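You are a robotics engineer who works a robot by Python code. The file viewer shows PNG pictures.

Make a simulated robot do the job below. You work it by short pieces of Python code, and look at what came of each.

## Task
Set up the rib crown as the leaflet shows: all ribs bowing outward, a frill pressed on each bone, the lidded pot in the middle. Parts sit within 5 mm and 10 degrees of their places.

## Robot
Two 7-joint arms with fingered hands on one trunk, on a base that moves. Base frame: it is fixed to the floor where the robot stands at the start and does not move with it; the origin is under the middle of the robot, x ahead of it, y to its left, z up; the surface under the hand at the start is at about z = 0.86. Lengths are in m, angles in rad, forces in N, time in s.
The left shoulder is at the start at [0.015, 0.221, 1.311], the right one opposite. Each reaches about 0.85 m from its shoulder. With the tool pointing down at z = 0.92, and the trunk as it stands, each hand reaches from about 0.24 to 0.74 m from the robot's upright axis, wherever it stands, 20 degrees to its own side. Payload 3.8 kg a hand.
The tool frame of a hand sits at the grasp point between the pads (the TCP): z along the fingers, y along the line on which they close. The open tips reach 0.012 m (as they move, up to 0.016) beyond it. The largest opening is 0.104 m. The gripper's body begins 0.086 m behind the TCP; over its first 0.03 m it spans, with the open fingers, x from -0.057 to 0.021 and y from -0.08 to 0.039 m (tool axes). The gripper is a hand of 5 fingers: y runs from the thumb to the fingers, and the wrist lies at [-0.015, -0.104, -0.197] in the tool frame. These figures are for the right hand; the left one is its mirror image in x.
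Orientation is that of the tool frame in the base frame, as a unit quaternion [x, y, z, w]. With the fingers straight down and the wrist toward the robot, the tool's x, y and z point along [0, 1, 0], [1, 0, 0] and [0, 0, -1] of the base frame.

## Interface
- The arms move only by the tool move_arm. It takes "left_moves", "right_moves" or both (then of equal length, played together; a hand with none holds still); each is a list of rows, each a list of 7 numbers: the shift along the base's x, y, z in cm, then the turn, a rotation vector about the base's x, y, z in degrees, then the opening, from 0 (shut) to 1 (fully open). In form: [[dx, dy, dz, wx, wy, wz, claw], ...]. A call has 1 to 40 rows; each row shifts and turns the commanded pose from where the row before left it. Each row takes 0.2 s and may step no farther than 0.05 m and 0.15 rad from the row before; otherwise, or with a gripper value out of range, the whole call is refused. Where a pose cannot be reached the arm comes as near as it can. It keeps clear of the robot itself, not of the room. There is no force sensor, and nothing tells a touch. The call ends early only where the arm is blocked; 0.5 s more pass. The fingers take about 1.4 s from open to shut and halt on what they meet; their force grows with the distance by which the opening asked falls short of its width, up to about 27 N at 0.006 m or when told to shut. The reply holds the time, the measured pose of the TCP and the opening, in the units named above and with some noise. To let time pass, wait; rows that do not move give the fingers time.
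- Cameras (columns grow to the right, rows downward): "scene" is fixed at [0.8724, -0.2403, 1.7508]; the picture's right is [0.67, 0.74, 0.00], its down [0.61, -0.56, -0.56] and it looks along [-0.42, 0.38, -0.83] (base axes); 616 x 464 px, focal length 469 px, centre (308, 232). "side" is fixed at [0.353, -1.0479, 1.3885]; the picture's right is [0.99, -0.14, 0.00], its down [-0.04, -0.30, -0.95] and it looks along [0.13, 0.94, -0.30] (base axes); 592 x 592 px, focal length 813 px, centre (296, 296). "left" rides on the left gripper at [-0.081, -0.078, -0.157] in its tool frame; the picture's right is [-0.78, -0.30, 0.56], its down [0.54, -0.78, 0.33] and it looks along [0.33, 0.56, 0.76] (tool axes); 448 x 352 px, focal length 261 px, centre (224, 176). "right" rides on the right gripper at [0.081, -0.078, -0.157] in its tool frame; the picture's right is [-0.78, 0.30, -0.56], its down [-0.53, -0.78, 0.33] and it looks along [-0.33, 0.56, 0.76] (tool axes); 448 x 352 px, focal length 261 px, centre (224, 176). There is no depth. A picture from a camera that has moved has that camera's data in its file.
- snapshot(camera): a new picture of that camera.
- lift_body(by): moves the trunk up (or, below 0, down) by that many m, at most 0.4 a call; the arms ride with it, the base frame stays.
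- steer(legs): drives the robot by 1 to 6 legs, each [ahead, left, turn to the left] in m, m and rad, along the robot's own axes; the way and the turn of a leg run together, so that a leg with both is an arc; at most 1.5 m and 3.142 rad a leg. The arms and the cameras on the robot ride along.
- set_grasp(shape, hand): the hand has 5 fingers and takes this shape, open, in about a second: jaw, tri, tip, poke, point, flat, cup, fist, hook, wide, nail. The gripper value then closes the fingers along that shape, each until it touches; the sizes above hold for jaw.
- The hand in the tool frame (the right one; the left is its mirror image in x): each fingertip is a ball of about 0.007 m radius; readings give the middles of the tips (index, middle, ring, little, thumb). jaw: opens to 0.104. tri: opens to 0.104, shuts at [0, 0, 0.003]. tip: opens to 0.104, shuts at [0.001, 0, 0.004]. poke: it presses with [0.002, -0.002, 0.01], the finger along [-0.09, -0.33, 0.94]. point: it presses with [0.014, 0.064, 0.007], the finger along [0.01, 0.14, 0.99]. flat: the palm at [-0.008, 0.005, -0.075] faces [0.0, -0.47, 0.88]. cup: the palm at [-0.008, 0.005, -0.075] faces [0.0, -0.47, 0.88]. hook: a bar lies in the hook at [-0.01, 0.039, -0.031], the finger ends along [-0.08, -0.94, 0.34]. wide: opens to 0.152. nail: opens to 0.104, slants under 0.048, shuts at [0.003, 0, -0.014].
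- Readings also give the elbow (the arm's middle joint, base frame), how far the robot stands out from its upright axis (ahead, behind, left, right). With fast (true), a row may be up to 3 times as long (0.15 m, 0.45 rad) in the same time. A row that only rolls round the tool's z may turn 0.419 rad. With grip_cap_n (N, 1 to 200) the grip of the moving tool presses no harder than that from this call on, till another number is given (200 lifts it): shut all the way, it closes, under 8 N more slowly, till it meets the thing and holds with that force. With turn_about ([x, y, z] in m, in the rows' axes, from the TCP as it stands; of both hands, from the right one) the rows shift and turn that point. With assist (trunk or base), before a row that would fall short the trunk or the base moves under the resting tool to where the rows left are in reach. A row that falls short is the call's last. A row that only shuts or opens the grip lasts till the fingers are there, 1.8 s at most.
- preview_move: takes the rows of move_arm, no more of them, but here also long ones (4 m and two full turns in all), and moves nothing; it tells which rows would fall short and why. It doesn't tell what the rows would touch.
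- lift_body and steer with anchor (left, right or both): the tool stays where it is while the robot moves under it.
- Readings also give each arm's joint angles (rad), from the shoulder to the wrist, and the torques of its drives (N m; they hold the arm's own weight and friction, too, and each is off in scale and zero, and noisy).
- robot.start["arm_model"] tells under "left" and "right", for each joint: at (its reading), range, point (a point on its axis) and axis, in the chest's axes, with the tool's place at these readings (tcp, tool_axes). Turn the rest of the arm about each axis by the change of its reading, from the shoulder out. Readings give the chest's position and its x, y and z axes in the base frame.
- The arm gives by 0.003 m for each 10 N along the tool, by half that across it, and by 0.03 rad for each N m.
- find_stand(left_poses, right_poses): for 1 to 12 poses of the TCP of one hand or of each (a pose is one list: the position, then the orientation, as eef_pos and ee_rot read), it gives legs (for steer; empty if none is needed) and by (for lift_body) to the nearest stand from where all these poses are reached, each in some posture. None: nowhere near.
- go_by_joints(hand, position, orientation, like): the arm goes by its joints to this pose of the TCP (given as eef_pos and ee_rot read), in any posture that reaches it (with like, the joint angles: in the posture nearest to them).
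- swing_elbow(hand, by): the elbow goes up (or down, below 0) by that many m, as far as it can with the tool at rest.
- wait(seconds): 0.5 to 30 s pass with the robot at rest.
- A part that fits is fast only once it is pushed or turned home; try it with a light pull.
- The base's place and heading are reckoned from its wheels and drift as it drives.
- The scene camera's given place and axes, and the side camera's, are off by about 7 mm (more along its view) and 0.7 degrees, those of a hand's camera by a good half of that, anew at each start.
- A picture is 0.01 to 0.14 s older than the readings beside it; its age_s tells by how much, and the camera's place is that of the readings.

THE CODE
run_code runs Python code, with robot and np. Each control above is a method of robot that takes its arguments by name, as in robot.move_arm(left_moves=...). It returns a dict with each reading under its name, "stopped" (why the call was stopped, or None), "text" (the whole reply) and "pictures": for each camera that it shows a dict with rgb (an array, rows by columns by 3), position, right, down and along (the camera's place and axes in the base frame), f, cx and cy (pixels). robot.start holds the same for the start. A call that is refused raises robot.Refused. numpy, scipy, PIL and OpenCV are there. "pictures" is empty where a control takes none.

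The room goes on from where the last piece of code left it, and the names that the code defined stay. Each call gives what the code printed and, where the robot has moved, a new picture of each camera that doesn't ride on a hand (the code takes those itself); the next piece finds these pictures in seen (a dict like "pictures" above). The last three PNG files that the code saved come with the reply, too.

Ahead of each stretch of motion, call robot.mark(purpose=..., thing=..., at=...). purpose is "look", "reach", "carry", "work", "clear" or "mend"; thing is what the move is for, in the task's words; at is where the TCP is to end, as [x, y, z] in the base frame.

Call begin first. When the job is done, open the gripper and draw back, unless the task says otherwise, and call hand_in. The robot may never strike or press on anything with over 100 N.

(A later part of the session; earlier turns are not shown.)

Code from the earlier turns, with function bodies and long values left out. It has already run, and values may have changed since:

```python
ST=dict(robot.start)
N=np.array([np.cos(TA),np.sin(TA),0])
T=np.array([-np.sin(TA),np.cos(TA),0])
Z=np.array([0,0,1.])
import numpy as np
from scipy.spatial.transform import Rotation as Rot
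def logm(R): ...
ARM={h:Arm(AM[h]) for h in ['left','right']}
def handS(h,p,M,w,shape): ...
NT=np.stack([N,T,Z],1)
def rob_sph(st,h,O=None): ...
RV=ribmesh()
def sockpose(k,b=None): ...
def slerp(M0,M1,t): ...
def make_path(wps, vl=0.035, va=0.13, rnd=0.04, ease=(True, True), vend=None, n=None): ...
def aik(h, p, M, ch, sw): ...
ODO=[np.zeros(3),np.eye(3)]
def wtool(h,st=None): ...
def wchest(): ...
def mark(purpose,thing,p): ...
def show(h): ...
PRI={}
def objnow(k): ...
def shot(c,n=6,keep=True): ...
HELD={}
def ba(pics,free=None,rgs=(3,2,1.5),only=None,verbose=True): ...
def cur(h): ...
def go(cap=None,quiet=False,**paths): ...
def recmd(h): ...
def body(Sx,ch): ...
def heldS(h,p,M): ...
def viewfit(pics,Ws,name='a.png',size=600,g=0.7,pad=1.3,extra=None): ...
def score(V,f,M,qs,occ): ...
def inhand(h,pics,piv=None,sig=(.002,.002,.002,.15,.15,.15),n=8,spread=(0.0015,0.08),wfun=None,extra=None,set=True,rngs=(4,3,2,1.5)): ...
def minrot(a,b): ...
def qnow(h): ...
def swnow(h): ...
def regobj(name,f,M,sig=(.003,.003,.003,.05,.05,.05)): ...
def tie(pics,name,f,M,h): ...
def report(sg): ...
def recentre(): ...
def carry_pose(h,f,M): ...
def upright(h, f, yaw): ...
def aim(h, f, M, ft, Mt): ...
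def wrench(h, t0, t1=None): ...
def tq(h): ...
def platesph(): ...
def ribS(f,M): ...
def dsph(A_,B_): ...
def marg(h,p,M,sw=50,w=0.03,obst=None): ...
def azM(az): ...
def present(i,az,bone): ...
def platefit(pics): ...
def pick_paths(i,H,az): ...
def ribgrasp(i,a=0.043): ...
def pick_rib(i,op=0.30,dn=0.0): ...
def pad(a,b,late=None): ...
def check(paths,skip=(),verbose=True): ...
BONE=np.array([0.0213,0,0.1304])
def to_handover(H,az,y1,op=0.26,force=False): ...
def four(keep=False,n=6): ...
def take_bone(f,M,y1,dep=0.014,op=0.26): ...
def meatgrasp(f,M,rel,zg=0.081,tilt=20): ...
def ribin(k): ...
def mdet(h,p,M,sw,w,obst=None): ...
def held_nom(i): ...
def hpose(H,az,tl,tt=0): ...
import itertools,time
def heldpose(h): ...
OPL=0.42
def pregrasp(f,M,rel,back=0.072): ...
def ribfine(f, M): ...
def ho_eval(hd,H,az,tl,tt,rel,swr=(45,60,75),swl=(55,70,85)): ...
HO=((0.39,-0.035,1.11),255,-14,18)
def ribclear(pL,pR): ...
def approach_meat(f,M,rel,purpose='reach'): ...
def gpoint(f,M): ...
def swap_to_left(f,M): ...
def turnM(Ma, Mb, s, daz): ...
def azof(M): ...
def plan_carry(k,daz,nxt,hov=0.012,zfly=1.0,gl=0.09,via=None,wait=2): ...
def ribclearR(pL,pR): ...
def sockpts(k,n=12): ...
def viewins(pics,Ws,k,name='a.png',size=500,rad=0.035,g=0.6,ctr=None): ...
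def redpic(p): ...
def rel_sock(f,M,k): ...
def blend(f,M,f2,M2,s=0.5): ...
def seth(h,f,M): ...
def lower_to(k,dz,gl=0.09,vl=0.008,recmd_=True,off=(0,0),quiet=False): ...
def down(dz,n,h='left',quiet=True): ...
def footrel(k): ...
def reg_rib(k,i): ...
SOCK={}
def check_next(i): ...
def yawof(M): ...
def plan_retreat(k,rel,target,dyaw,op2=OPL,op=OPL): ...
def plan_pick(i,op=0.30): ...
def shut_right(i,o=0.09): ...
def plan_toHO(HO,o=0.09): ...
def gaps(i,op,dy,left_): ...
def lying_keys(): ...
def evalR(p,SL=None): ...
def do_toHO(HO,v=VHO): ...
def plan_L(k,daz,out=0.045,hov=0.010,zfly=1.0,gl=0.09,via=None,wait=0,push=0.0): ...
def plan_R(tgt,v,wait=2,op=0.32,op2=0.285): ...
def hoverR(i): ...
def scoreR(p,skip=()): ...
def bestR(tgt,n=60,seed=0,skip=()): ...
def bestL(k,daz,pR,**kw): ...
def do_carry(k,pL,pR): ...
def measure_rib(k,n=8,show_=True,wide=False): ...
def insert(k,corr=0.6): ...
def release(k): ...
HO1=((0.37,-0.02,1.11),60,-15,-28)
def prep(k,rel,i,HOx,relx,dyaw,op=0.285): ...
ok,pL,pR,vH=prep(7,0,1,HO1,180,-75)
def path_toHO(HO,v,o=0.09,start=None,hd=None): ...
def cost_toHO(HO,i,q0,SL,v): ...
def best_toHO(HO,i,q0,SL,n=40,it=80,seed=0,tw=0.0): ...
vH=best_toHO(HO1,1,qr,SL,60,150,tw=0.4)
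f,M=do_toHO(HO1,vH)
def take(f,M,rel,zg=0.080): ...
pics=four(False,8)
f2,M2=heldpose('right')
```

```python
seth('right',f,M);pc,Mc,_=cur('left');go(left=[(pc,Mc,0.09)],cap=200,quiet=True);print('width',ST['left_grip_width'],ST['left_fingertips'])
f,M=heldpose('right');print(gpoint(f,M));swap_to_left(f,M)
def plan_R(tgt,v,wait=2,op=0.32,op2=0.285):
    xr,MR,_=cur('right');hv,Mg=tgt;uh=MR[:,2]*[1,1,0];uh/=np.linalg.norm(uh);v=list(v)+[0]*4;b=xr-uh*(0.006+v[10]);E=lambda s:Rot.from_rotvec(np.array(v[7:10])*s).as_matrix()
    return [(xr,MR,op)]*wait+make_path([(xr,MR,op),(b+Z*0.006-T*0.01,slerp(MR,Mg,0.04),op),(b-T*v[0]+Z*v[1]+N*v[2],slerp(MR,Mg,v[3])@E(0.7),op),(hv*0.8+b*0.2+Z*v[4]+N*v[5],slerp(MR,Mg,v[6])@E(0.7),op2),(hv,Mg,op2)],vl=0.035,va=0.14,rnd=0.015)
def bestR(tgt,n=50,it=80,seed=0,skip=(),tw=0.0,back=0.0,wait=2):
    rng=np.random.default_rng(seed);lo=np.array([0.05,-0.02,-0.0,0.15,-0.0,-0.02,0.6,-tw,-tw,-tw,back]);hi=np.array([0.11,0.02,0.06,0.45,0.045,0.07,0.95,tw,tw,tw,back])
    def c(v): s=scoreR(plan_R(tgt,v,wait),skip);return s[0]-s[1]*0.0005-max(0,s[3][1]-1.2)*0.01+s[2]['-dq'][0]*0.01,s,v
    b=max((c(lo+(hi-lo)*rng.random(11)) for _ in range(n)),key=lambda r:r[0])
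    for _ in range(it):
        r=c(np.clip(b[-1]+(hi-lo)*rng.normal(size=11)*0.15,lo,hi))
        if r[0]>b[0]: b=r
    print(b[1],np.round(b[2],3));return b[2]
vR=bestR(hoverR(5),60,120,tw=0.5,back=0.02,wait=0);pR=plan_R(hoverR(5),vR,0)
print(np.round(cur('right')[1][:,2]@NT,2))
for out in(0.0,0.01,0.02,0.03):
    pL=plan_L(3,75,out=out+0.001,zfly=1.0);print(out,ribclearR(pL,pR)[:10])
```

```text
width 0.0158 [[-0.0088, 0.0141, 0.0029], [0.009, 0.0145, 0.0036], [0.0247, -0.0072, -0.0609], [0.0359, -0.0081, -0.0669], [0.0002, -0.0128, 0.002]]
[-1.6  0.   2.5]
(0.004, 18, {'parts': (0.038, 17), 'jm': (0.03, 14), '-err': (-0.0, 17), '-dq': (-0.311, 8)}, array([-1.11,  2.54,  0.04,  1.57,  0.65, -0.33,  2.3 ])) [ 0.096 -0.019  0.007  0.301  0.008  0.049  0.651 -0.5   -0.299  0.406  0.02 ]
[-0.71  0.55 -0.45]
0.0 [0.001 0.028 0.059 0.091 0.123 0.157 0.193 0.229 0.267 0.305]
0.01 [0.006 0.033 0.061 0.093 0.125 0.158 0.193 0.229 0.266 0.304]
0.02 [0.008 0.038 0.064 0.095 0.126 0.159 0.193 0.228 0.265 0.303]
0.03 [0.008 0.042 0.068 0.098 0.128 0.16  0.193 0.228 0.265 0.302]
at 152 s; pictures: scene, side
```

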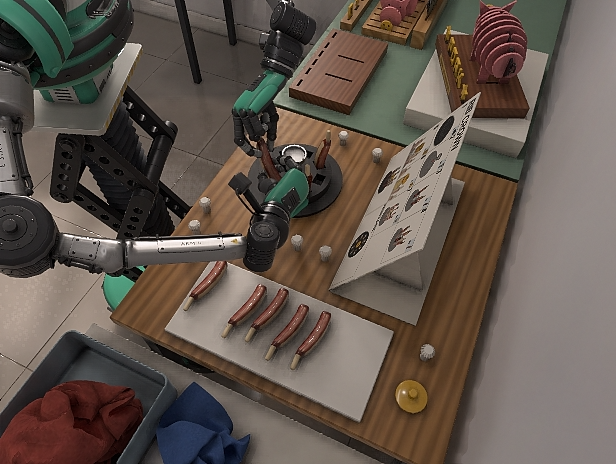

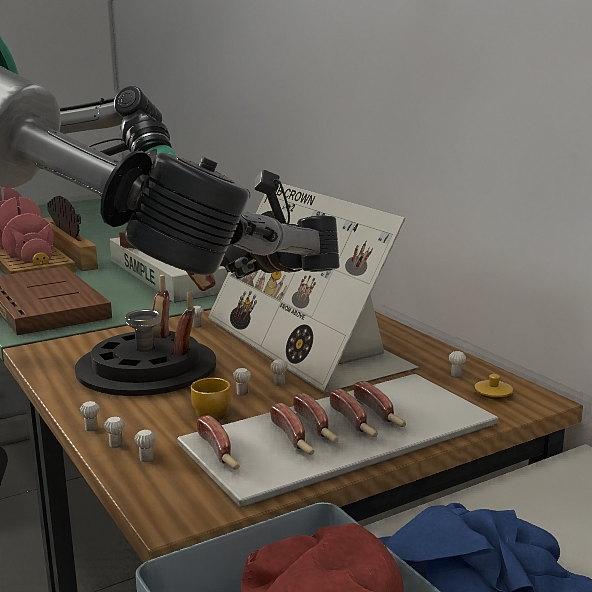

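```python
def jpath(h,qs_,op0,op1,vl=0.04,va=0.135,vq=0.16):
    # smooth path through joint-space waypoints, as tool poses (one per row)
    from scipy.interpolate import CubicSpline
    ch=wchest();qs_=np.array(qs_);s=np.r_[0,np.cumsum(np.linalg.norm(np.diff(qs_,axis=0),axis=1))];Q=CubicSpline(s,qs_,bc_type='natural')(np.linspace(0,s[-1],200))
    F=[ARM[h].fk(q,ch)[:2] for q in Q];c=np.r_[0,np.cumsum([max(np.linalg.norm(b[0]-a[0])/vl,np.linalg.norm(logm(b[1]@a[1].T))/va,np.abs(q2-q1).max()/vq) for a,b,q1,q2 in zip(F[:-1],F[1:],Q[:-1],Q[1:])])]
    st=np.array([0.35,0.7]+[1]*int(np.ceil(c[-1]-2.3))+[0.7,0.4,0.15]);u=np.interp(np.cumsum(st)/st.sum()*c[-1],c,np.arange(200));out=[]
    for j,a in enumerate(u):
        q=np.array([np.interp(a,np.arange(200),Q[:,i]) for i in range(7)]);out.append((*ARM[h].fk(q,ch)[:2],op0+(op1-op0)*(j+1)/len(u)))
    return out
def fixends(p,a,b,a0):
    # take up the small model error: start offset (a - a0) fades out, end goes to b exactly
    n=len(p);d0=a[0]-a0[0];r0=logm(a[1]@a0[1].T);d1=b[0]-p[-1][0];r1=logm(b[1]@p[-1][1].T)
    return [(x+d0*(1-s)+d1*s,Rot.from_rotvec(r0*(1-s)+r1*s).as_matrix()@M_,o) for(x,M_,o),s in zip(p,(np.arange(n)+1)/n)]
ch=wchest();q0=qnow('right');xr,MR,_=cur('right');a0=ARM['right'].fk(q0,ch)[:2]
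qb=ARM['right'].ik(a0[0]-MR[:,2]*0.03,a0[1],ch,q0)[0]
for i in(5,0):
  for sw in(60,80,100):
    tg=hoverR(i);q1=aik('right',*tg,ch,sw)[0];qa=ARM['right'].ik(tg[0]+Z*0.04,tg[1],ch,q1)[0] if i else q1*0.8+qb*0.2
    p=fixends(jpath('right',[q0,qb,qa,q1] if i else[q0,qb,q1],0.32,0.285),(xr,MR),tg,a0);print(i,sw,np.round(q1,2),scoreR(p))
```

```text
5 60 [ 0.27  0.88 -0.34  1.57  0.45 -1.09  0.81] (0.029, 30, {'parts': (0.038, 29), 'jm': (0.412, 1), '-err': (-0.0, 29), '-dq': (-0.208, 16)}, array([ 0.98,  1.2 , -1.4 ,  1.57,  0.69, -0.86,  1.24]))
5 80 [ 0.52  1.1  -0.79  1.57  0.59 -0.97  1.05] (0.011, 28, {'parts': (0.038, 27), 'jm': (0.411, 1), '-err': (-0.0, 27), '-dq': (-0.387, 15)}, array([ 1.4 ,  1.18, -1.93,  1.57,  0.74, -0.76,  1.39]))
5 100 [ 1.11  1.2  -1.57  1.57  0.7  -0.83  1.29] (-0.023, 27, {'parts': (0.038, 26), 'jm': (0.03, 23), '-err': (-0.0, 26), '-dq': (-0.731, 14)}, array([ 1.81,  1.04, -2.52,  1.57,  0.79, -0.62,  1.62]))
0 60 [-0.79  0.77  0.16  2.43  0.09 -1.16  1.03] (0.011, 24, {'parts': (0.035, 21), 'jm': (0.087, 23), '-err': (-0.0, 23), '-dq': (-0.157, 14)}, array([-0.93,  1.22,  0.16,  2.43,  0.12, -1.12,  1.48]))
0 80 [-0.88  1.1   0.15  2.43  0.11 -1.13  1.37] (0.011, 23, {'parts': (0.035, 20), 'jm': (0.087, 22), '-err': (-0.0, 22), '-dq': (-0.157, 15)}, array([-0.98,  1.31,  0.19,  2.43,  0.12, -1.1 ,  1.58]))
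0 100 [-1.15  1.44  0.33  2.43  0.12 -1.09  1.71] (0.011, 23, {'parts': (0.036, 20), 'jm': (0.087, 22), '-err': (-0.0, 22), '-dq': (-0.195, 12)}, array([-0.91,  1.18,  0.16,  2.43,  0.11, -1.12,  1.44]))
at 152 s; pictures: none, as the robot has not moved
```

```python
tg=hoverR(5);best=None
for sw in(35,45,52,60):
    q1=aik('right',*tg,ch,sw)[0];qa=ARM['right'].ik(tg[0]+Z*0.03,tg[1],ch,q1)[0];p=fixends(jpath('right',[q0,qb,qa,q1],0.32,0.285,vq=0.18),(xr,MR),tg,a0);s=scoreR(p);print(sw,s)
    if best is None or s[0]>best[0]: best=(s[0],p)
pR=best[1];pL=plan_L(3,75,out=0.02,zfly=1.0);ok=check({'left':pL,'right':pR});d=ribclearR(pL,pR);print(ok,d[:8])
if ok and d[2:].min()>0.01 and d.min()>0.003:
    do_carry(3,pL,pR);f,M,pics=measure_rib(3,12,wide=True)
```

```text
35 (0.033, 31, {'parts': (0.038, 30), 'jm': (0.411, 1), '-err': (-0.0, 30), '-dq': (-0.173, 15)}, array([ 0.75,  1.17, -1.11,  1.57,  0.65, -0.9 ,  1.16]))
45 (0.033, 30, {'parts': (0.038, 29), 'jm': (0.411, 1), '-err': (-0.0, 29), '-dq': (-0.17, 15)}, array([ 0.83,  1.18, -1.21,  1.57,  0.66, -0.89,  1.19]))
52 (0.033, 30, {'parts': (0.038, 29), 'jm': (0.411, 1), '-err': (-0.0, 29), '-dq': (-0.171, 16)}, array([ 0.88,  1.19, -1.28,  1.57,  0.67, -0.88,  1.21]))
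60 (0.03, 29, {'parts': (0.038, 28), 'jm': (0.411, 1), '-err': (-0.0, 28), '-dq': (-0.205, 15)}, array([ 0.97,  1.2 , -1.39,  1.57,  0.69, -0.86,  1.24]))
left 16 {'parts': (0.037, 15), 'jm': (0.391, 11)} [ 0.84  1.03 -1.38  2.    1.34 -0.35 -0.35] 83
  held clear [0.085 0.057 0.045 0.034 0.02  0.031 0.019 0.007]
right 31 {'parts': (0.038, 30), 'jm': (0.411, 1)} [ 0.75  1.17 -1.11  1.57  0.65 -0.9   1.16] 89
  hands apart min 0.011 at 0
True [0.012 0.049 0.104 0.15  0.189 0.224 0.261 0.299]
0.0158 [[-0.0088, 0.0141, 0.0029], [0.009, 0.0145, 0.0036], [0.0249, -0.0057, -0.0649], [0.0374, -0.0063, -0.0703], [0.0002, -0.0128, 0.002]]
left t 159.9 ntz [0.3042 0.1854 0.9908] w 0.0154 q [ 0.84  1.03 -1.38  2.    1.32 -0.35 -0.33] sw 83 chest z 1.3458
   err mm [-0.1  1.2  1.1] deg [0.28 0.   0.18]
right t 159.9 ntz [ 0.5819 -0.2248  0.946 ] w 0.0298 q [ 0.72  1.16 -1.06  1.55  0.65 -0.91  1.13] sw 88 chest z 1.3458
   err mm [ 1.3 -1.8 -0.6] deg [0.24 0.27 0.18]
0.0154 [[-0.0067, 0.0136, 0.0026], [0.009, 0.0145, 0.0036], [0.0251, -0.004, -0.0668], [0.0368, -0.0053, -0.0709], [0.0012, -0.0124, 0.0022]]
in left origin [ -1.2 -19.   85.1] axis [-0.015  0.389 -0.921] [('left', 174, 0.56), ('scene', 36, 0.34), ('side', 118, 0.34)] [0.2 0.1 0.2] [0.2 0.2 1.1] [0.57, 0.57, 0.57, 0.57, 0.57]
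in left origin [ -1.9 -19.2  84.4] axis [-0.006  0.387 -0.922] [('left', 176, 0.55), ('scene', 39, 0.55), ('side', 118, 0.63)] [0.2 0.1 0.2] [0.3 0.2 1.2] [0.48, 0.48, 0.47, 0.47, 0.47]
foot rel socket (out,tan,up) mm [ 2.9 -1.8  7.9] turn deg [-1.1 -3.  -3.4]
foot rel socket (out,tan,up) mm [ 3.4 -1.1  8.5] turn deg [-0.7 -2.8 -0.5]
at 160 s; pictures: scene, side, a.png
```

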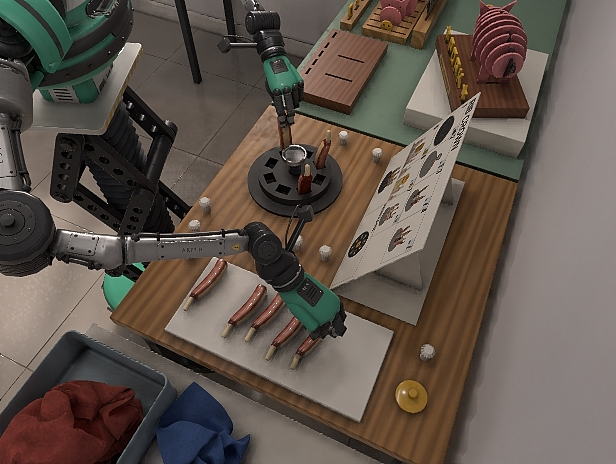

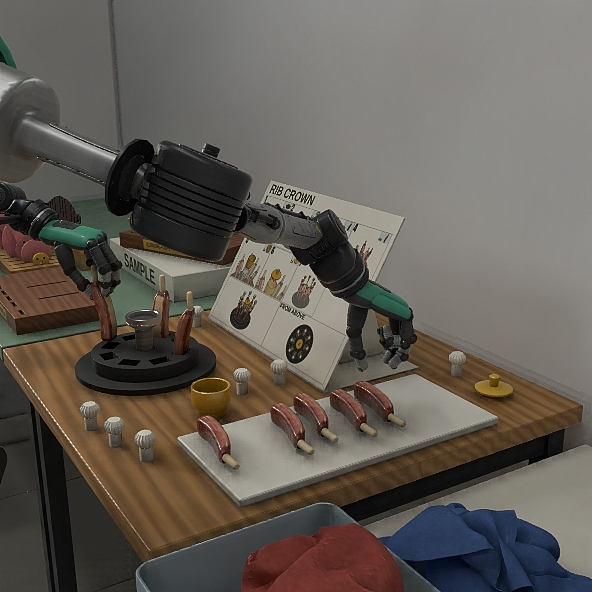

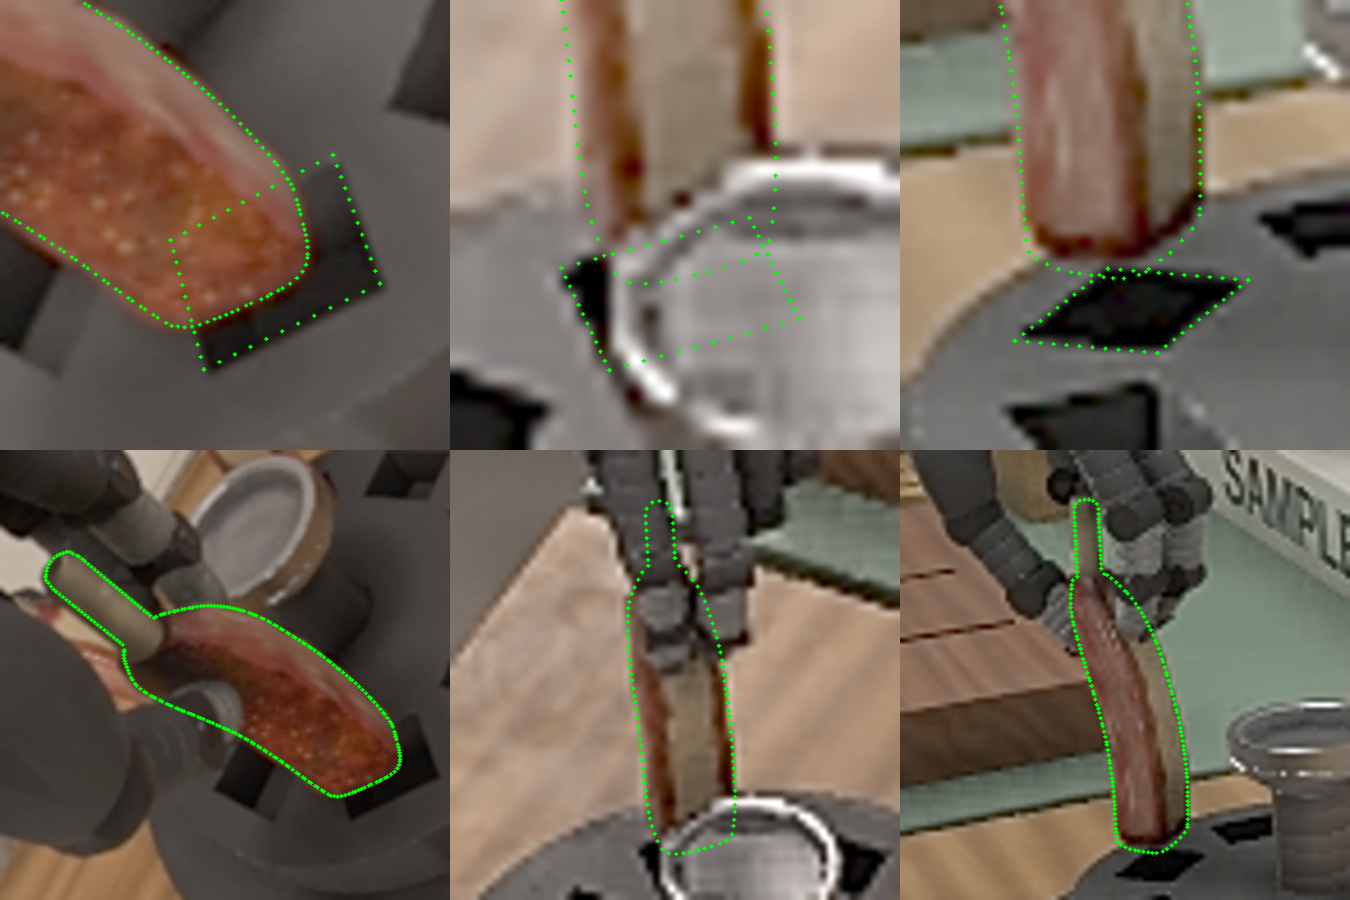

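```python
lower_to(3,0.002);f,M,pics=measure_rib(3);print(ST['left_fingertips'])
```

```text
left t 161.0 ntz [0.3035 0.1863 0.9854] w 0.0154 q [ 0.8   1.04 -1.38  2.    1.34 -0.26 -0.34] sw 84 chest z 1.3458
   err mm [0.7 0.3 1.4] deg [-0.17  0.09 -0.03]
in left origin [  0.2 -19.6  85.1] axis [-0.024  0.385 -0.922] [('left', 173, 0.39), ('scene', 38, 0.36), ('side', 125, 0.27)] [0.1 0.1 0.2] [0.2 0.2 1. ] [0.66, 0.66, 0.66, 0.66, 0.66]
in left origin [ -0.4 -20.   84.7] axis [-0.017  0.384 -0.923] [('left', 175, 0.35), ('scene', 41, 0.29), ('side', 114, 0.43)] [0.2 0.1 0.2] [0.3 0.2 1.1] [0.59, 0.59, 0.58, 0.58, 0.58]
foot rel socket (out,tan,up) mm [ 0.2 -2.1  3.1] turn deg [-0.5  0.2 -2.7]
foot rel socket (out,tan,up) mm [ 0.6 -1.5  3.3] turn deg [-0.1  0.3 -0. ]
[[-0.0067, 0.0136, 0.0026], [0.009, 0.0145, 0.0036], [0.0251, -0.004, -0.0668], [0.0368, -0.0053, -0.0709], [0.0012, -0.0124, 0.0022]]
at 161 s; pictures: scene, side, a.png
```

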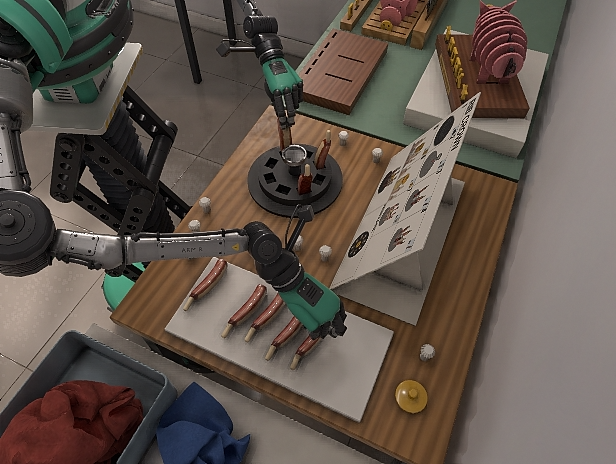

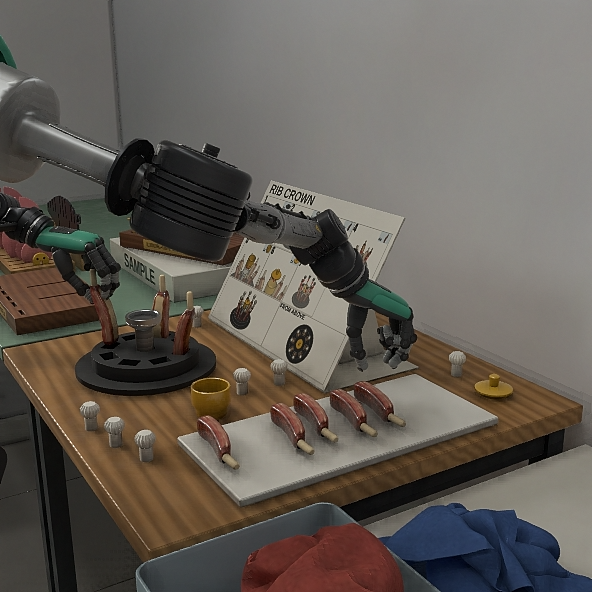

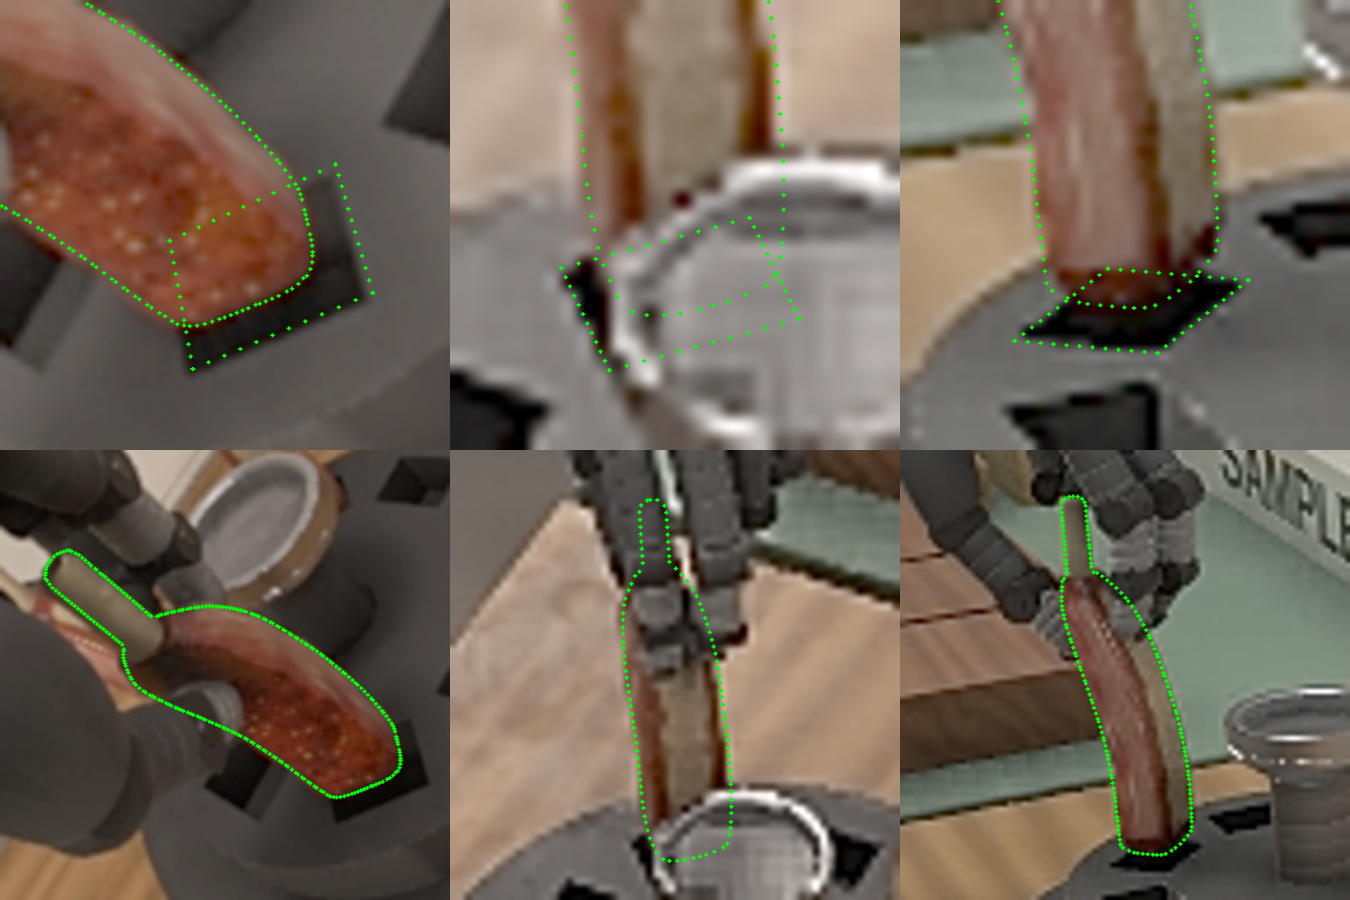

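```python
def insert(k,corr=0.7):
    fs,Ms=sockpose(k);e=footrel(k)/1000;x,M_,o=cur('left');sh=-Ms[:,:2]@e[:2]*corr;t0=tq('left');z0=wtool('left')[0][2]
    d1=e[2]+0.007
    go(left=[(x+sh*a-Z*d1*b,M_,o) for a,b in((1,0.15),(1,0.55),(1,1))],quiet=True);w=wrench('left',t0);print(footrel(k),w)
    if w[0][2]<-3.5: print('resistance');return False
    down(footrel(k)[2]/1000+0.027,4);w=wrench('left',t0);print(footrel(k),w,ST['left_fingertips'])
    if w[0][2]>-3: down(0.003,1);w=wrench('left',t0);print(footrel(k),w)
    return footrel(k)[2]<-19.5
if insert(3,0.9):
    release(3);check_next(5)
else: f,M,pics=measure_rib(3)
```

```text
[ -1.    1.5 -10.5] (array([-2.4, -3.7,  1.1]), array([ 1.16, -0.28,  1.66]))
[  0.5   1.4 -25. ] (array([-0.4, -1. , -0.1]), array([ 0.13, -0.08,  0.23])) [[-0.0078, 0.013, 0.0031], [0.0085, 0.0149, 0.0032], [0.0251, -0.004, -0.0668], [0.0368, -0.0053, -0.0709], [0.0021, -0.0132, 0.0017]]
[ -2.   -0.6 -27.3] (array([-0.8, -1.3, -1.9]), array([0.31, 0.07, 0.22]))
right 164.9 94 med 0.32 | scene 164.9 40 med 0.28 | 
rib 5 moved [-2.8  0.4 33.3] [0.2 0.3 3.6]
at 165 s; pictures: scene, side, b.png
```

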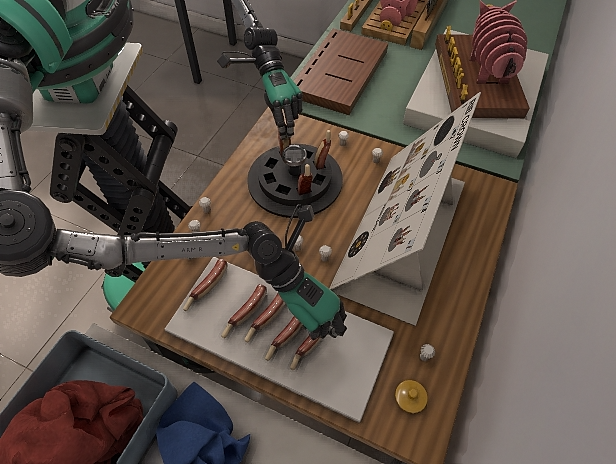

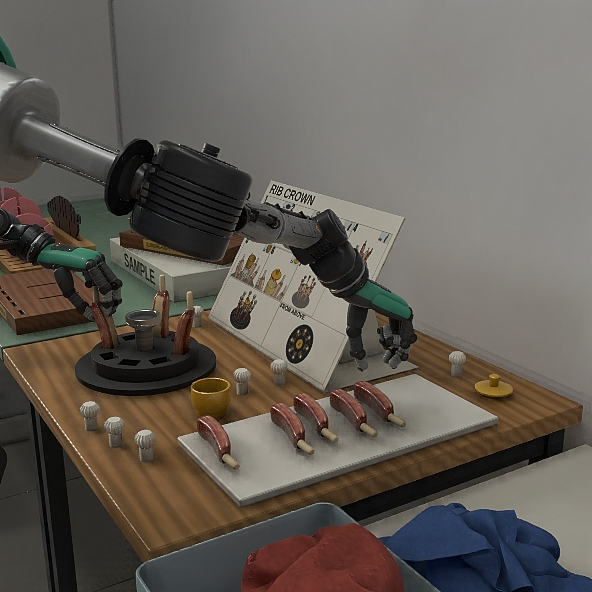

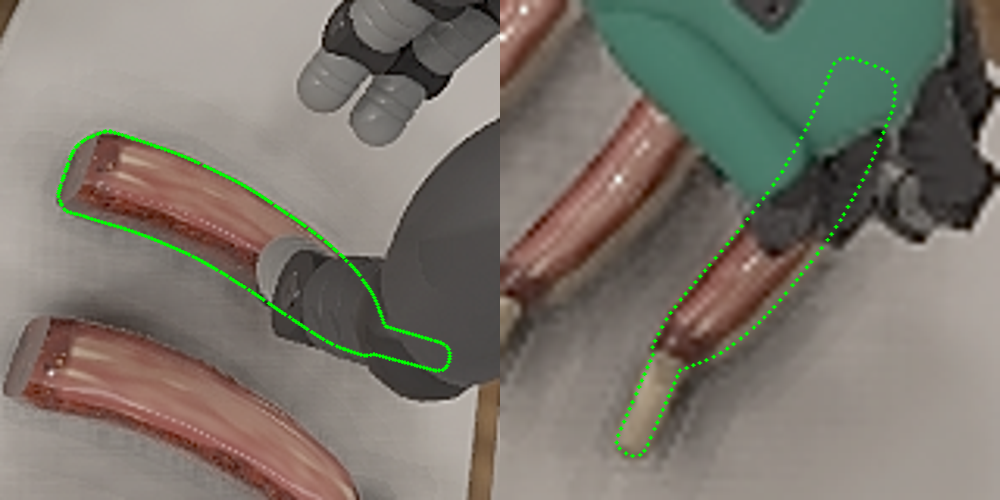

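```python
ok,pL,pR,vH=prep(3,180,5,HO,0,-60);print(ok)
```

```text
to neighbours 0.0037
left to its rib [0.011 0.013 0.021 0.031 0.051 0.073] gaps (4.5, [4.5])
left 14 {'parts': (0.022, 0), 'jm': (0.379, 3)} [ 1.46  0.15 -1.34  1.58  1.61 -1.18 -0.8 ] 77
right 14 {'table': (0.022, 13), 'jm': (0.958, 8)} [ 0.67  1.07 -1.1   1.43  0.57 -0.79  1.15] 89
  hands apart min 0.155 at 11
(0.018500000000000003, 0.045, np.float64(0.042), 21, {'table': (0.035, 0), 'parts': (0.024, 20), 'jm': (0.399, 20), '-err': (-0.0, 20), '-dq': (-0.14, 3)}, array([ 0.61,  1.02, -1.67,  2.11, -1.3 , -1.36,  0.23])) [-0.01  0.05  0.21  0.02  0.01  0.88  0.04  0.01  0.    0.    0.  ]
True
at 165 s; pictures: scene, side
```

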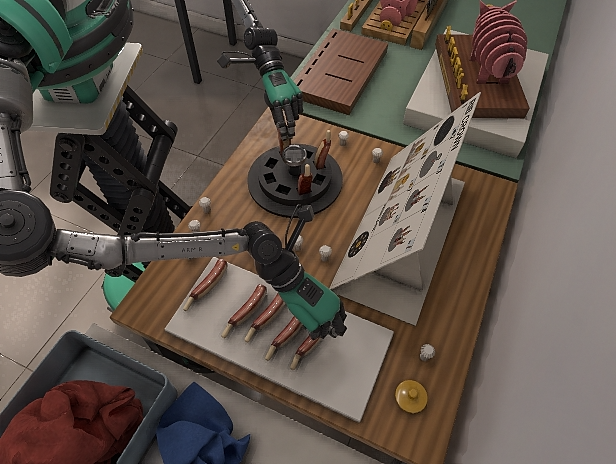

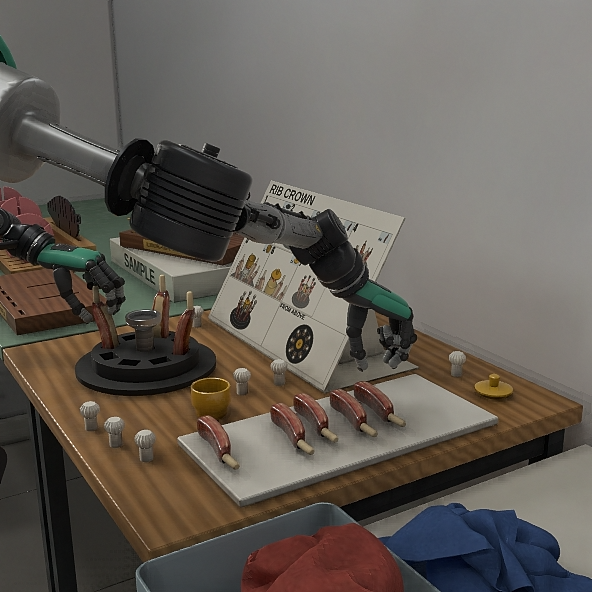

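```python
def fit_crown(ks=None,cams=('scene','side'),show_=True,name='c.png'):
    ps=[shot(c,8,False) for c in cams];ks=list(SOCK) if ks is None else ks;keys=[SOCK[k] for k in ks]
    for k in ks: PRI[SOCK[k]]=(np.r_[ribin(k)[0],0,0,0],np.array([.001,.001,.003,.04,.04,.04])) if isinstance(PRI[SOCK[k]],tuple) else PRI[SOCK[k]]
    obs,sg=ba(ps,free=keys,only=keys,rgs=(3,2,1.5),verbose=False)
    for k in ks:
        _,f_,M_=objnow(SOCK[k]);c,Ms=sockpose(k);print(k,'foot',np.round(Ms.T@(f_-c)*1000,1),'turn',np.round(np.degrees(logm(Ms.T@M_)),1),'tip',np.round(Ms.T@(f_+M_@BONE-c)*1000,1),'sig z %.1f'%(sg[SOCK[k]][2]*1000) if SOCK[k] in sg else'')
    if show_: viewfit(ps,[(lambda V,f_,M_:f_+V@M_.T)(*objnow(SOCK[k])) for k in ks],name,size=700,pad=1.15)
    return ps
mark('reach','rib',pR[-1][0]);go(left=pL,right=pR);shut_right(5)
ps=fit_crown()
f,M=do_toHO(HO,vH)
```

```text
left t 168.7 ntz [ 0.3684 -0.0307  1.1814] w 0.0447 q [ 1.46  0.15 -1.35  1.58  1.62 -1.17 -0.81] sw 77 chest z 1.3452
   err mm [ 0.8 -0.8 -1.5] deg [-0.2  -0.08 -0.08]
right t 168.7 ntz [ 0.5811 -0.2206  0.8933] w 0.0298 q [ 0.66  1.07 -1.09  1.43  0.58 -0.79  1.14] sw 88 chest z 1.3452
   err mm [1.4 1.  1.7] deg [ 0.3   0.18 -0.01]
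width 0.0154 [[0.0087, 0.0156, 0.0043], [-0.007, 0.016, 0.0046], [-0.0247, -0.0068, -0.0612], [-0.0357, -0.0084, -0.0662], [-0.0002, -0.0153, 0.0028]]
1 foot [  0.   -0.1 -26.4] turn [-0.6  0.  -1.2] tip [ 21.4   0.9 104. ] sig z 1.2
7 foot [ -0.1   0.4 -22.7] turn [-0.2  0.  -2.1] tip [ 21.2  -0.  107.7] sig z 1.0
3 foot [ -0.3  -0.4 -24.7] turn [-0.2 -0.5 -3.4] tip [ 19.8  -1.1 105.9] sig z 0.6
right 21 {'table': (0.035, 0), 'parts': (0.022, 19), 'jm': (0.399, 20)} [ 0.6   1.02 -1.67  2.11 -1.3  -1.36  0.23] 80
  held clear [0.026 0.055 0.061 0.065 0.073 0.087 0.098 0.099 0.099 0.099 0.102]
  hands apart min 0.023 at 18
rib to left hand 0.025
right t 174.7 ntz [ 0.398  -0.0328  1.0719] w 0.0154 q [ 0.62  1.02 -1.68  2.12 -1.28 -1.36  0.23] sw 81 chest z 1.3477
   err mm [1.1 2.  2.4] deg [0.03 0.31 0.42]
in right origin [41.  -3.5  5.1] axis [-0.99   0.142  0.002] [('right', 127, 0.36), ('left', 92, 0.38), ('scene', 106, 0.35), ('side', 0, 0)] [0.2 0.1 0.2] [0.3 0.2 0.7] [0.63, 0.62, 0.62, 0.62, 0.62]
[[0.0087, 0.0156, 0.0043], [-0.007, 0.016, 0.0046], [-0.0253, -0.0048, -0.0651], [-0.0372, -0.0061, -0.0718], [0.0014, -0.0151, 0.0022]]
at 175 s; pictures: scene, side, c.png, a.png
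```

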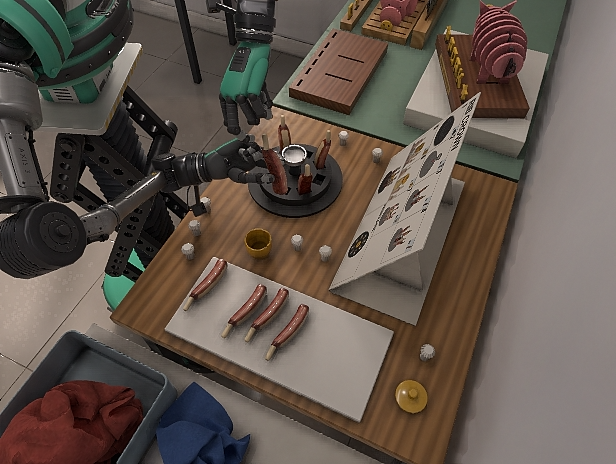

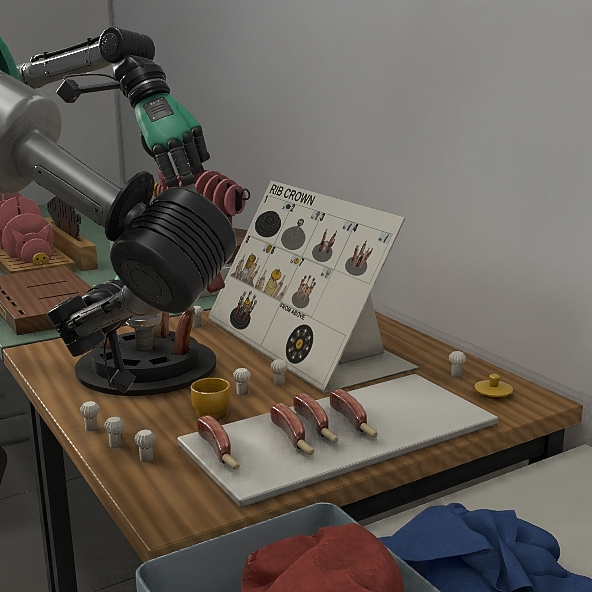

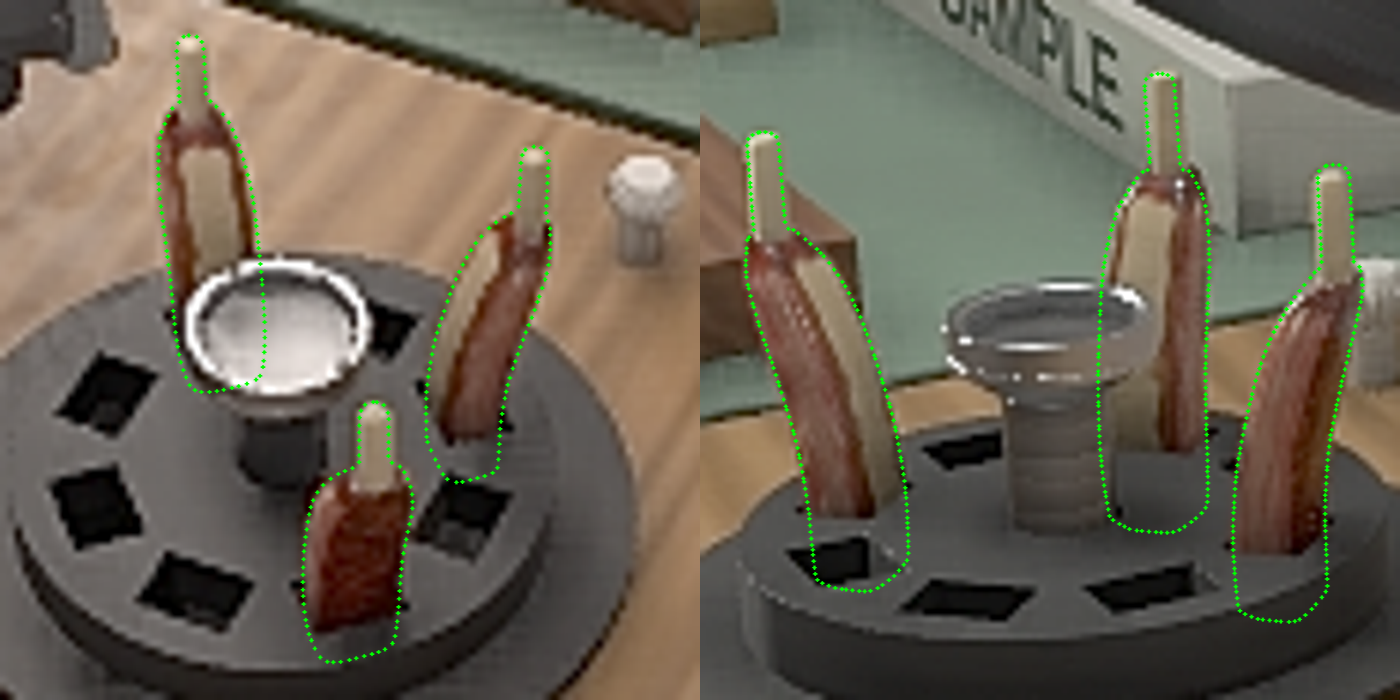

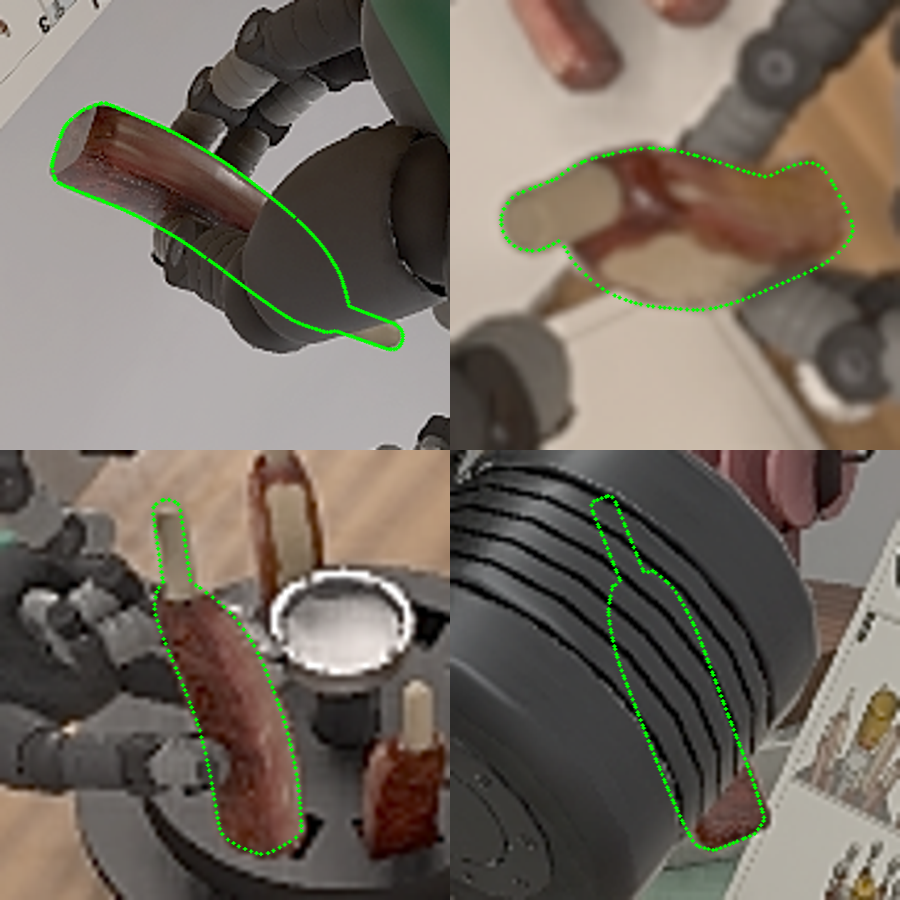

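```python
def ribin(k):
    c,Ms=sockpose(k);return c-Z*0.024,Ms
f,M=take(f,M,0)
vR=bestR(hoverR(4),30,40);pR=plan_R(hoverR(4),vR)
def bestL(k,daz,pR,**kw):
    for out,push,wait in[(0.036,0,0),(0.045,0,0),(0.045,0.015,0),(0.045,0.015,1),(0.05,0.03,1),(0.05,0.03,3),(0.05,0.03,5)]:
        pL=plan_L(k,daz,out=out,push=push,wait=wait,**kw);d=ribclearR(pL,pR)
        if d[2+wait:].min()>=0.011: print('left',out,push,wait,d[:12]);return pL
    print('none',d);return None
pL=bestL(5,-30,pR)
if pL: print(check({'left':pL,'right':pR}))
```

```text
[0.0188 0.0135 0.0111 0.0094 0.0065 0.0045] right 0.022
in right origin [40.9 -3.4  5.4] axis [-0.99   0.142  0.011] [('right', 125, 0.37), ('left', 69, 0.29), ('scene', 52, 0.36)] [0.2 0.1 0.2] [0.3 0.4 0.7] [0.63, 0.63, 0.49, 0.33]
grasp point [-0.1  0.1  5.2]
width 0.0136 [[-0.0084, 0.0133, 0.004], [0.0104, 0.0137, 0.0036], [0.0245, -0.0068, -0.0599], [0.0358, -0.0071, -0.0661], [0.0004, -0.0132, 0.0021]]
in right origin [41.9 -3.7  5.3] axis [-0.99   0.139  0.022] [('right', 135, 0.42), ('left', 52, 0.31), ('scene', 60, 0.3), ('side', 0, 0)] [0.2 0.1 0.2] [0.3 0.3 0.8] [0.63, 0.62, 0.45, 0.33]
grasp point [1.4 0.7 5.9]
(0.032, 22, {'parts': (0.022, 0), 'jm': (0.265, 9), '-err': (-0.0, 21), '-dq': (-0.126, 18)}, array([ 0.42,  1.24, -0.82,  1.77,  0.55, -0.96,  1.23])) [ 0.05   0.007  0.053  0.434 -0.     0.026  0.94   0.     0.     0.     0.   ]
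none [ 0.003  0.003 -0.002 -0.007 -0.006 -0.006 -0.007 -0.004  0.004  0.007  0.042  0.048  0.04   0.051  0.073  0.103  0.135  0.168  0.199  0.222  0.235  0.24 ]
at 178 s; pictures: scene, side, a.png
```

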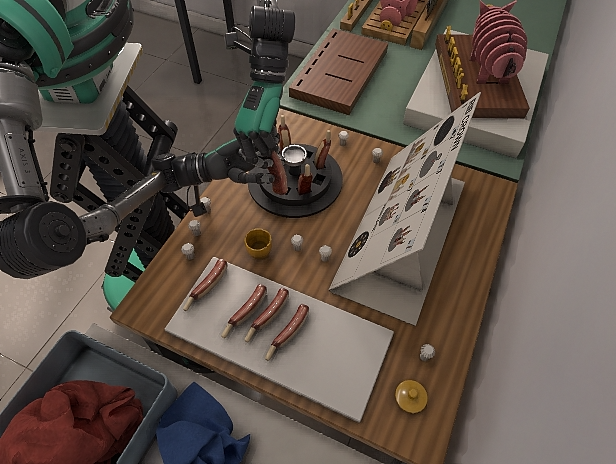

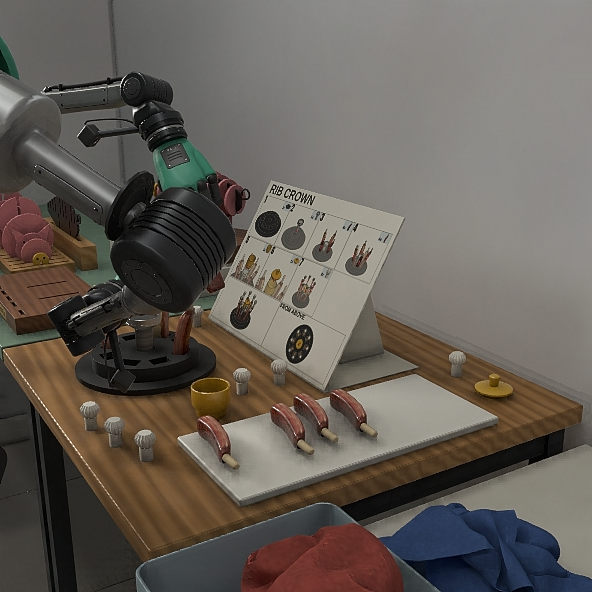

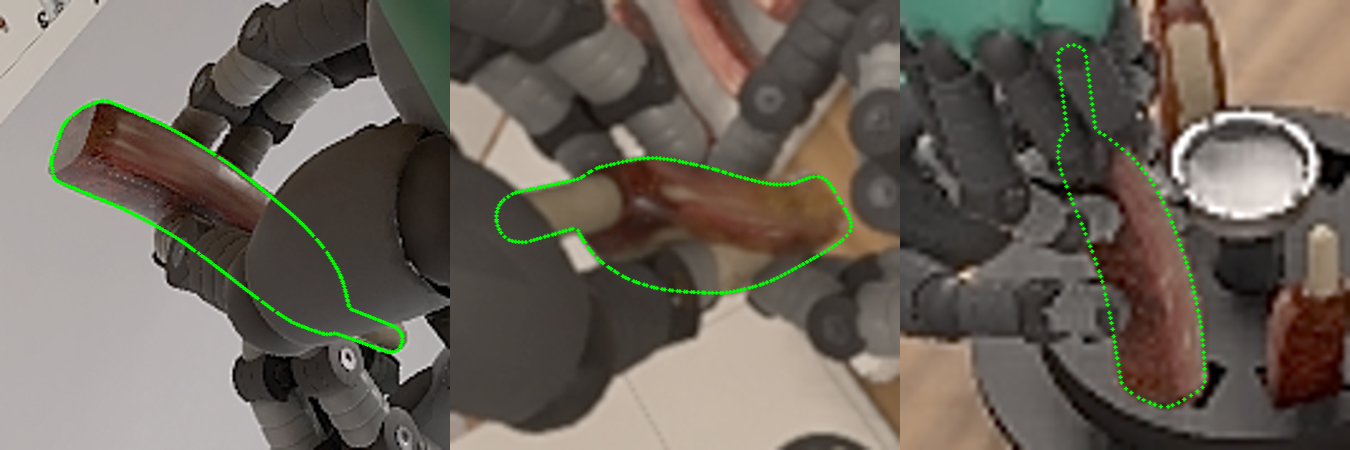

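```python
def plan_L2(k,daz,out=0.04,hov=0.010,zfly=1.02,gl=0.09,wait=0,lift=0.0):
    f,M=heldpose('left');fs,Ms=sockpose(k);fs=fs+Z*hov;d0=azof(Ms)-azof(M);daz=d0+360*np.round((daz-d0)/360)
    xr,MR,_=cur('right');u=MR[:,2];xl,Ml,_=cur('left');f1=f+u*out+Z*lift;x1=xl+u*out+Z*lift;top=np.r_[fs[:2],zfly];mid=np.r_[((f1+top)/2)[:2],max(zfly+0.012,(f1[2]+zfly)/2)]
    p1=make_path([(xl,Ml,gl),(x1,Ml,gl)],vl=0.03,n=3+wait)
    W=[(x1,Ml,gl)]+[(*carry_pose('left',a,turnM(M,Ms,s,daz)),gl) for a,s in((mid,0.45),((mid+top)/2,0.7),(top,0.93),(fs+Z*(zfly-fs[2])*0.45,1),(fs,1))]
    return p1+make_path(W,vl=0.035,va=0.14,rnd=0.018)
def bestL2(k,daz,pR,**kw):
    for wait in range(0,8):
        for out in(0.04,0.05):
            pL=plan_L2(k,daz,out=out,wait=wait,**kw);d=ribclearR(pL,pR)
            if d[2:].min()>=0.011 and d.min()>0.003: print('left',out,wait,d[:14]);return pL
    print('none',d)
vR[2]=0.02;vR[0]=0.07;pR=plan_R(hoverR(4),vR);print(scoreR(pR))
pL=bestL2(5,-30,pR,zfly=1.0)
if pL: print(check({'left':pL,'right':pR}))
```

```text
(0.021, 22, {'parts': (0.022, 0), 'jm': (0.167, 9), '-err': (-0.0, 21), '-dq': (-0.127, 13)}, array([ 0.47,  1.26, -0.88,  1.77,  0.56, -0.95,  1.24]))
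none [ 0.003  0.004  0.    -0.002 -0.003 -0.     0.006  0.011  0.011  0.011  0.018  0.023  0.053  0.047  0.041  0.076  0.117  0.153  0.193  0.22   0.235  0.24 ]
at 178 s; pictures: none, as the robot has not moved
```

```python
def plan_L2(k,daz,out=0.04,hov=0.010,zfly=1.02,gl=0.09,wait=0,lift=0.0):
    f,M=heldpose('left');fs,Ms=sockpose(k);fs=fs+Z*hov;d0=azof(Ms)-azof(M);daz=d0+360*np.round((daz-d0)/360)
    xr,MR,_=cur('right');u=MR[:,2];xl,Ml,_=cur('left');d=u*out+Z*lift;f1=f+d;x1=xl+d;top=np.r_[fs[:2],zfly];mid=np.r_[((f1+top)/2)[:2],max(zfly+0.012,(f1[2]+zfly)/2)]
    s=np.r_[0.22,0.62,np.interp(np.arange(wait+1),[0,max(wait,1)],[0.85,1]) if wait else 1.0]
    p1=[(xl+d*a,Ml,gl) for a in s]
    W=[(x1,Ml,gl)]+[(*carry_pose('left',a,turnM(M,Ms,s,daz)),gl) for a,s in((mid,0.45),((mid+top)/2,0.7),(top,0.93),(fs+Z*(zfly-fs[2])*0.45,1),(fs,1))]
    return p1+make_path(W,vl=0.035,va=0.14,rnd=0.018)
vR=bestR(hoverR(4),30,40);pR=plan_R(hoverR(4),vR)
pL=bestL2(5,-30,pR,zfly=1.0)
if pL: print(check({'left':pL,'right':pR}))
```

```text
(0.032, 22, {'parts': (0.022, 0), 'jm': (0.265, 9), '-err': (-0.0, 21), '-dq': (-0.126, 18)}, array([ 0.42,  1.24, -0.82,  1.77,  0.55, -0.96,  1.23])) [ 0.05   0.007  0.053  0.434 -0.     0.026  0.94   0.     0.     0.     0.   ]
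none [ 0.004  0.017  0.025  0.022  0.011  0.001 -0.006 -0.007 -0.008 -0.008 -0.012 -0.     0.046  0.027  0.031  0.074  0.117  0.154  0.193  0.22   0.235  0.24 ]
at 178 s; pictures: none, as the robot has not moved
```

```python
def bestLR(k,daz,tgt,n=40,it=100,seed=0,waits=(0,6),**kw):
    rng=np.random.default_rng(seed);lo=np.array([0.05,-0.02,-0.01,0.12,-0.0,-0.02,0.6,0.036,waits[0]]);hi=np.array([0.12,0.02,0.05,0.45,0.045,0.07,0.95,0.055,waits[1]+0.99])
    def c(v):
        pR=plan_R(tgt,v[:7]);pL=plan_L2(k,daz,out=v[7],wait=int(v[8]),**kw);a_,b_=pad(pL,pR)
        d=[dsph(handS('right',p,M_,0.033,'tri'),np.vstack([ribfine(r+Rr@HELD['left'][1],Rr@HELD['left'][2])[::3],handS('left',r,Rr,0.016,'tri')])) for(p,M_,o),(r,Rr,_) in list(zip(b_,a_))[2:16]]
        s=scoreR(pR);return min(s[0],min(d)*1.6)-s[1]*0.0004-len(pL)*0.0002-max(0,s[3][1]-1.2)*0.01+s[2]['-dq'][0]*0.01,s,round(min(d),3),pL,pR,v
    b=max((c(lo+(hi-lo)*rng.random(9)) for _ in range(n)),key=lambda r:r[0])
    for _ in range(it):
        r=c(np.clip(b[-1]+(hi-lo)*rng.normal(size=9)*0.15,lo,hi))
        if r[0]>b[0]: b=r
    print(b[1],b[2],np.round(b[-1],3));pL,pR=b[3:5];ok=check({'left':pL,'right':pR});d=ribclearR(pL,pR);print(ok,d[:14])
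    return ok and d[2:].min()>0.009,pL,pR
t0=time.time();ok,pL,pR=bestLR(5,-30,hoverR(4),zfly=1.0);print(time.time()-t0)
```

```text
(0.032, 22, {'parts': (0.022, 0), 'jm': (0.254, 5), '-err': (-0.0, 21), '-dq': (-0.129, 15)}, array([ 0.59,  1.28, -1.03,  1.77,  0.57, -0.93,  1.29])) 0.022 [0.065 0.008 0.002 0.154 0.024 0.032 0.804 0.055 0.06 ]
left 14 {'jm': (0.339, 2)} [ 1.27  0.24 -1.61  1.56  1.57 -1.38 -1.4 ] 82
  held clear [0.102 0.121 0.087 0.046 0.042 0.02  0.007]
right 22 {'parts': (0.022, 0), 'jm': (0.254, 5)} [ 0.59  1.28 -1.03  1.77  0.57 -0.93  1.29] 93
  hands apart min 0.003 at 0
True [0.005 0.02  0.037 0.022 0.025 0.039 0.057 0.08  0.116 0.116 0.094 0.088 0.09  0.099]
26.67344379425049
at 178 s; pictures: scene, side
```

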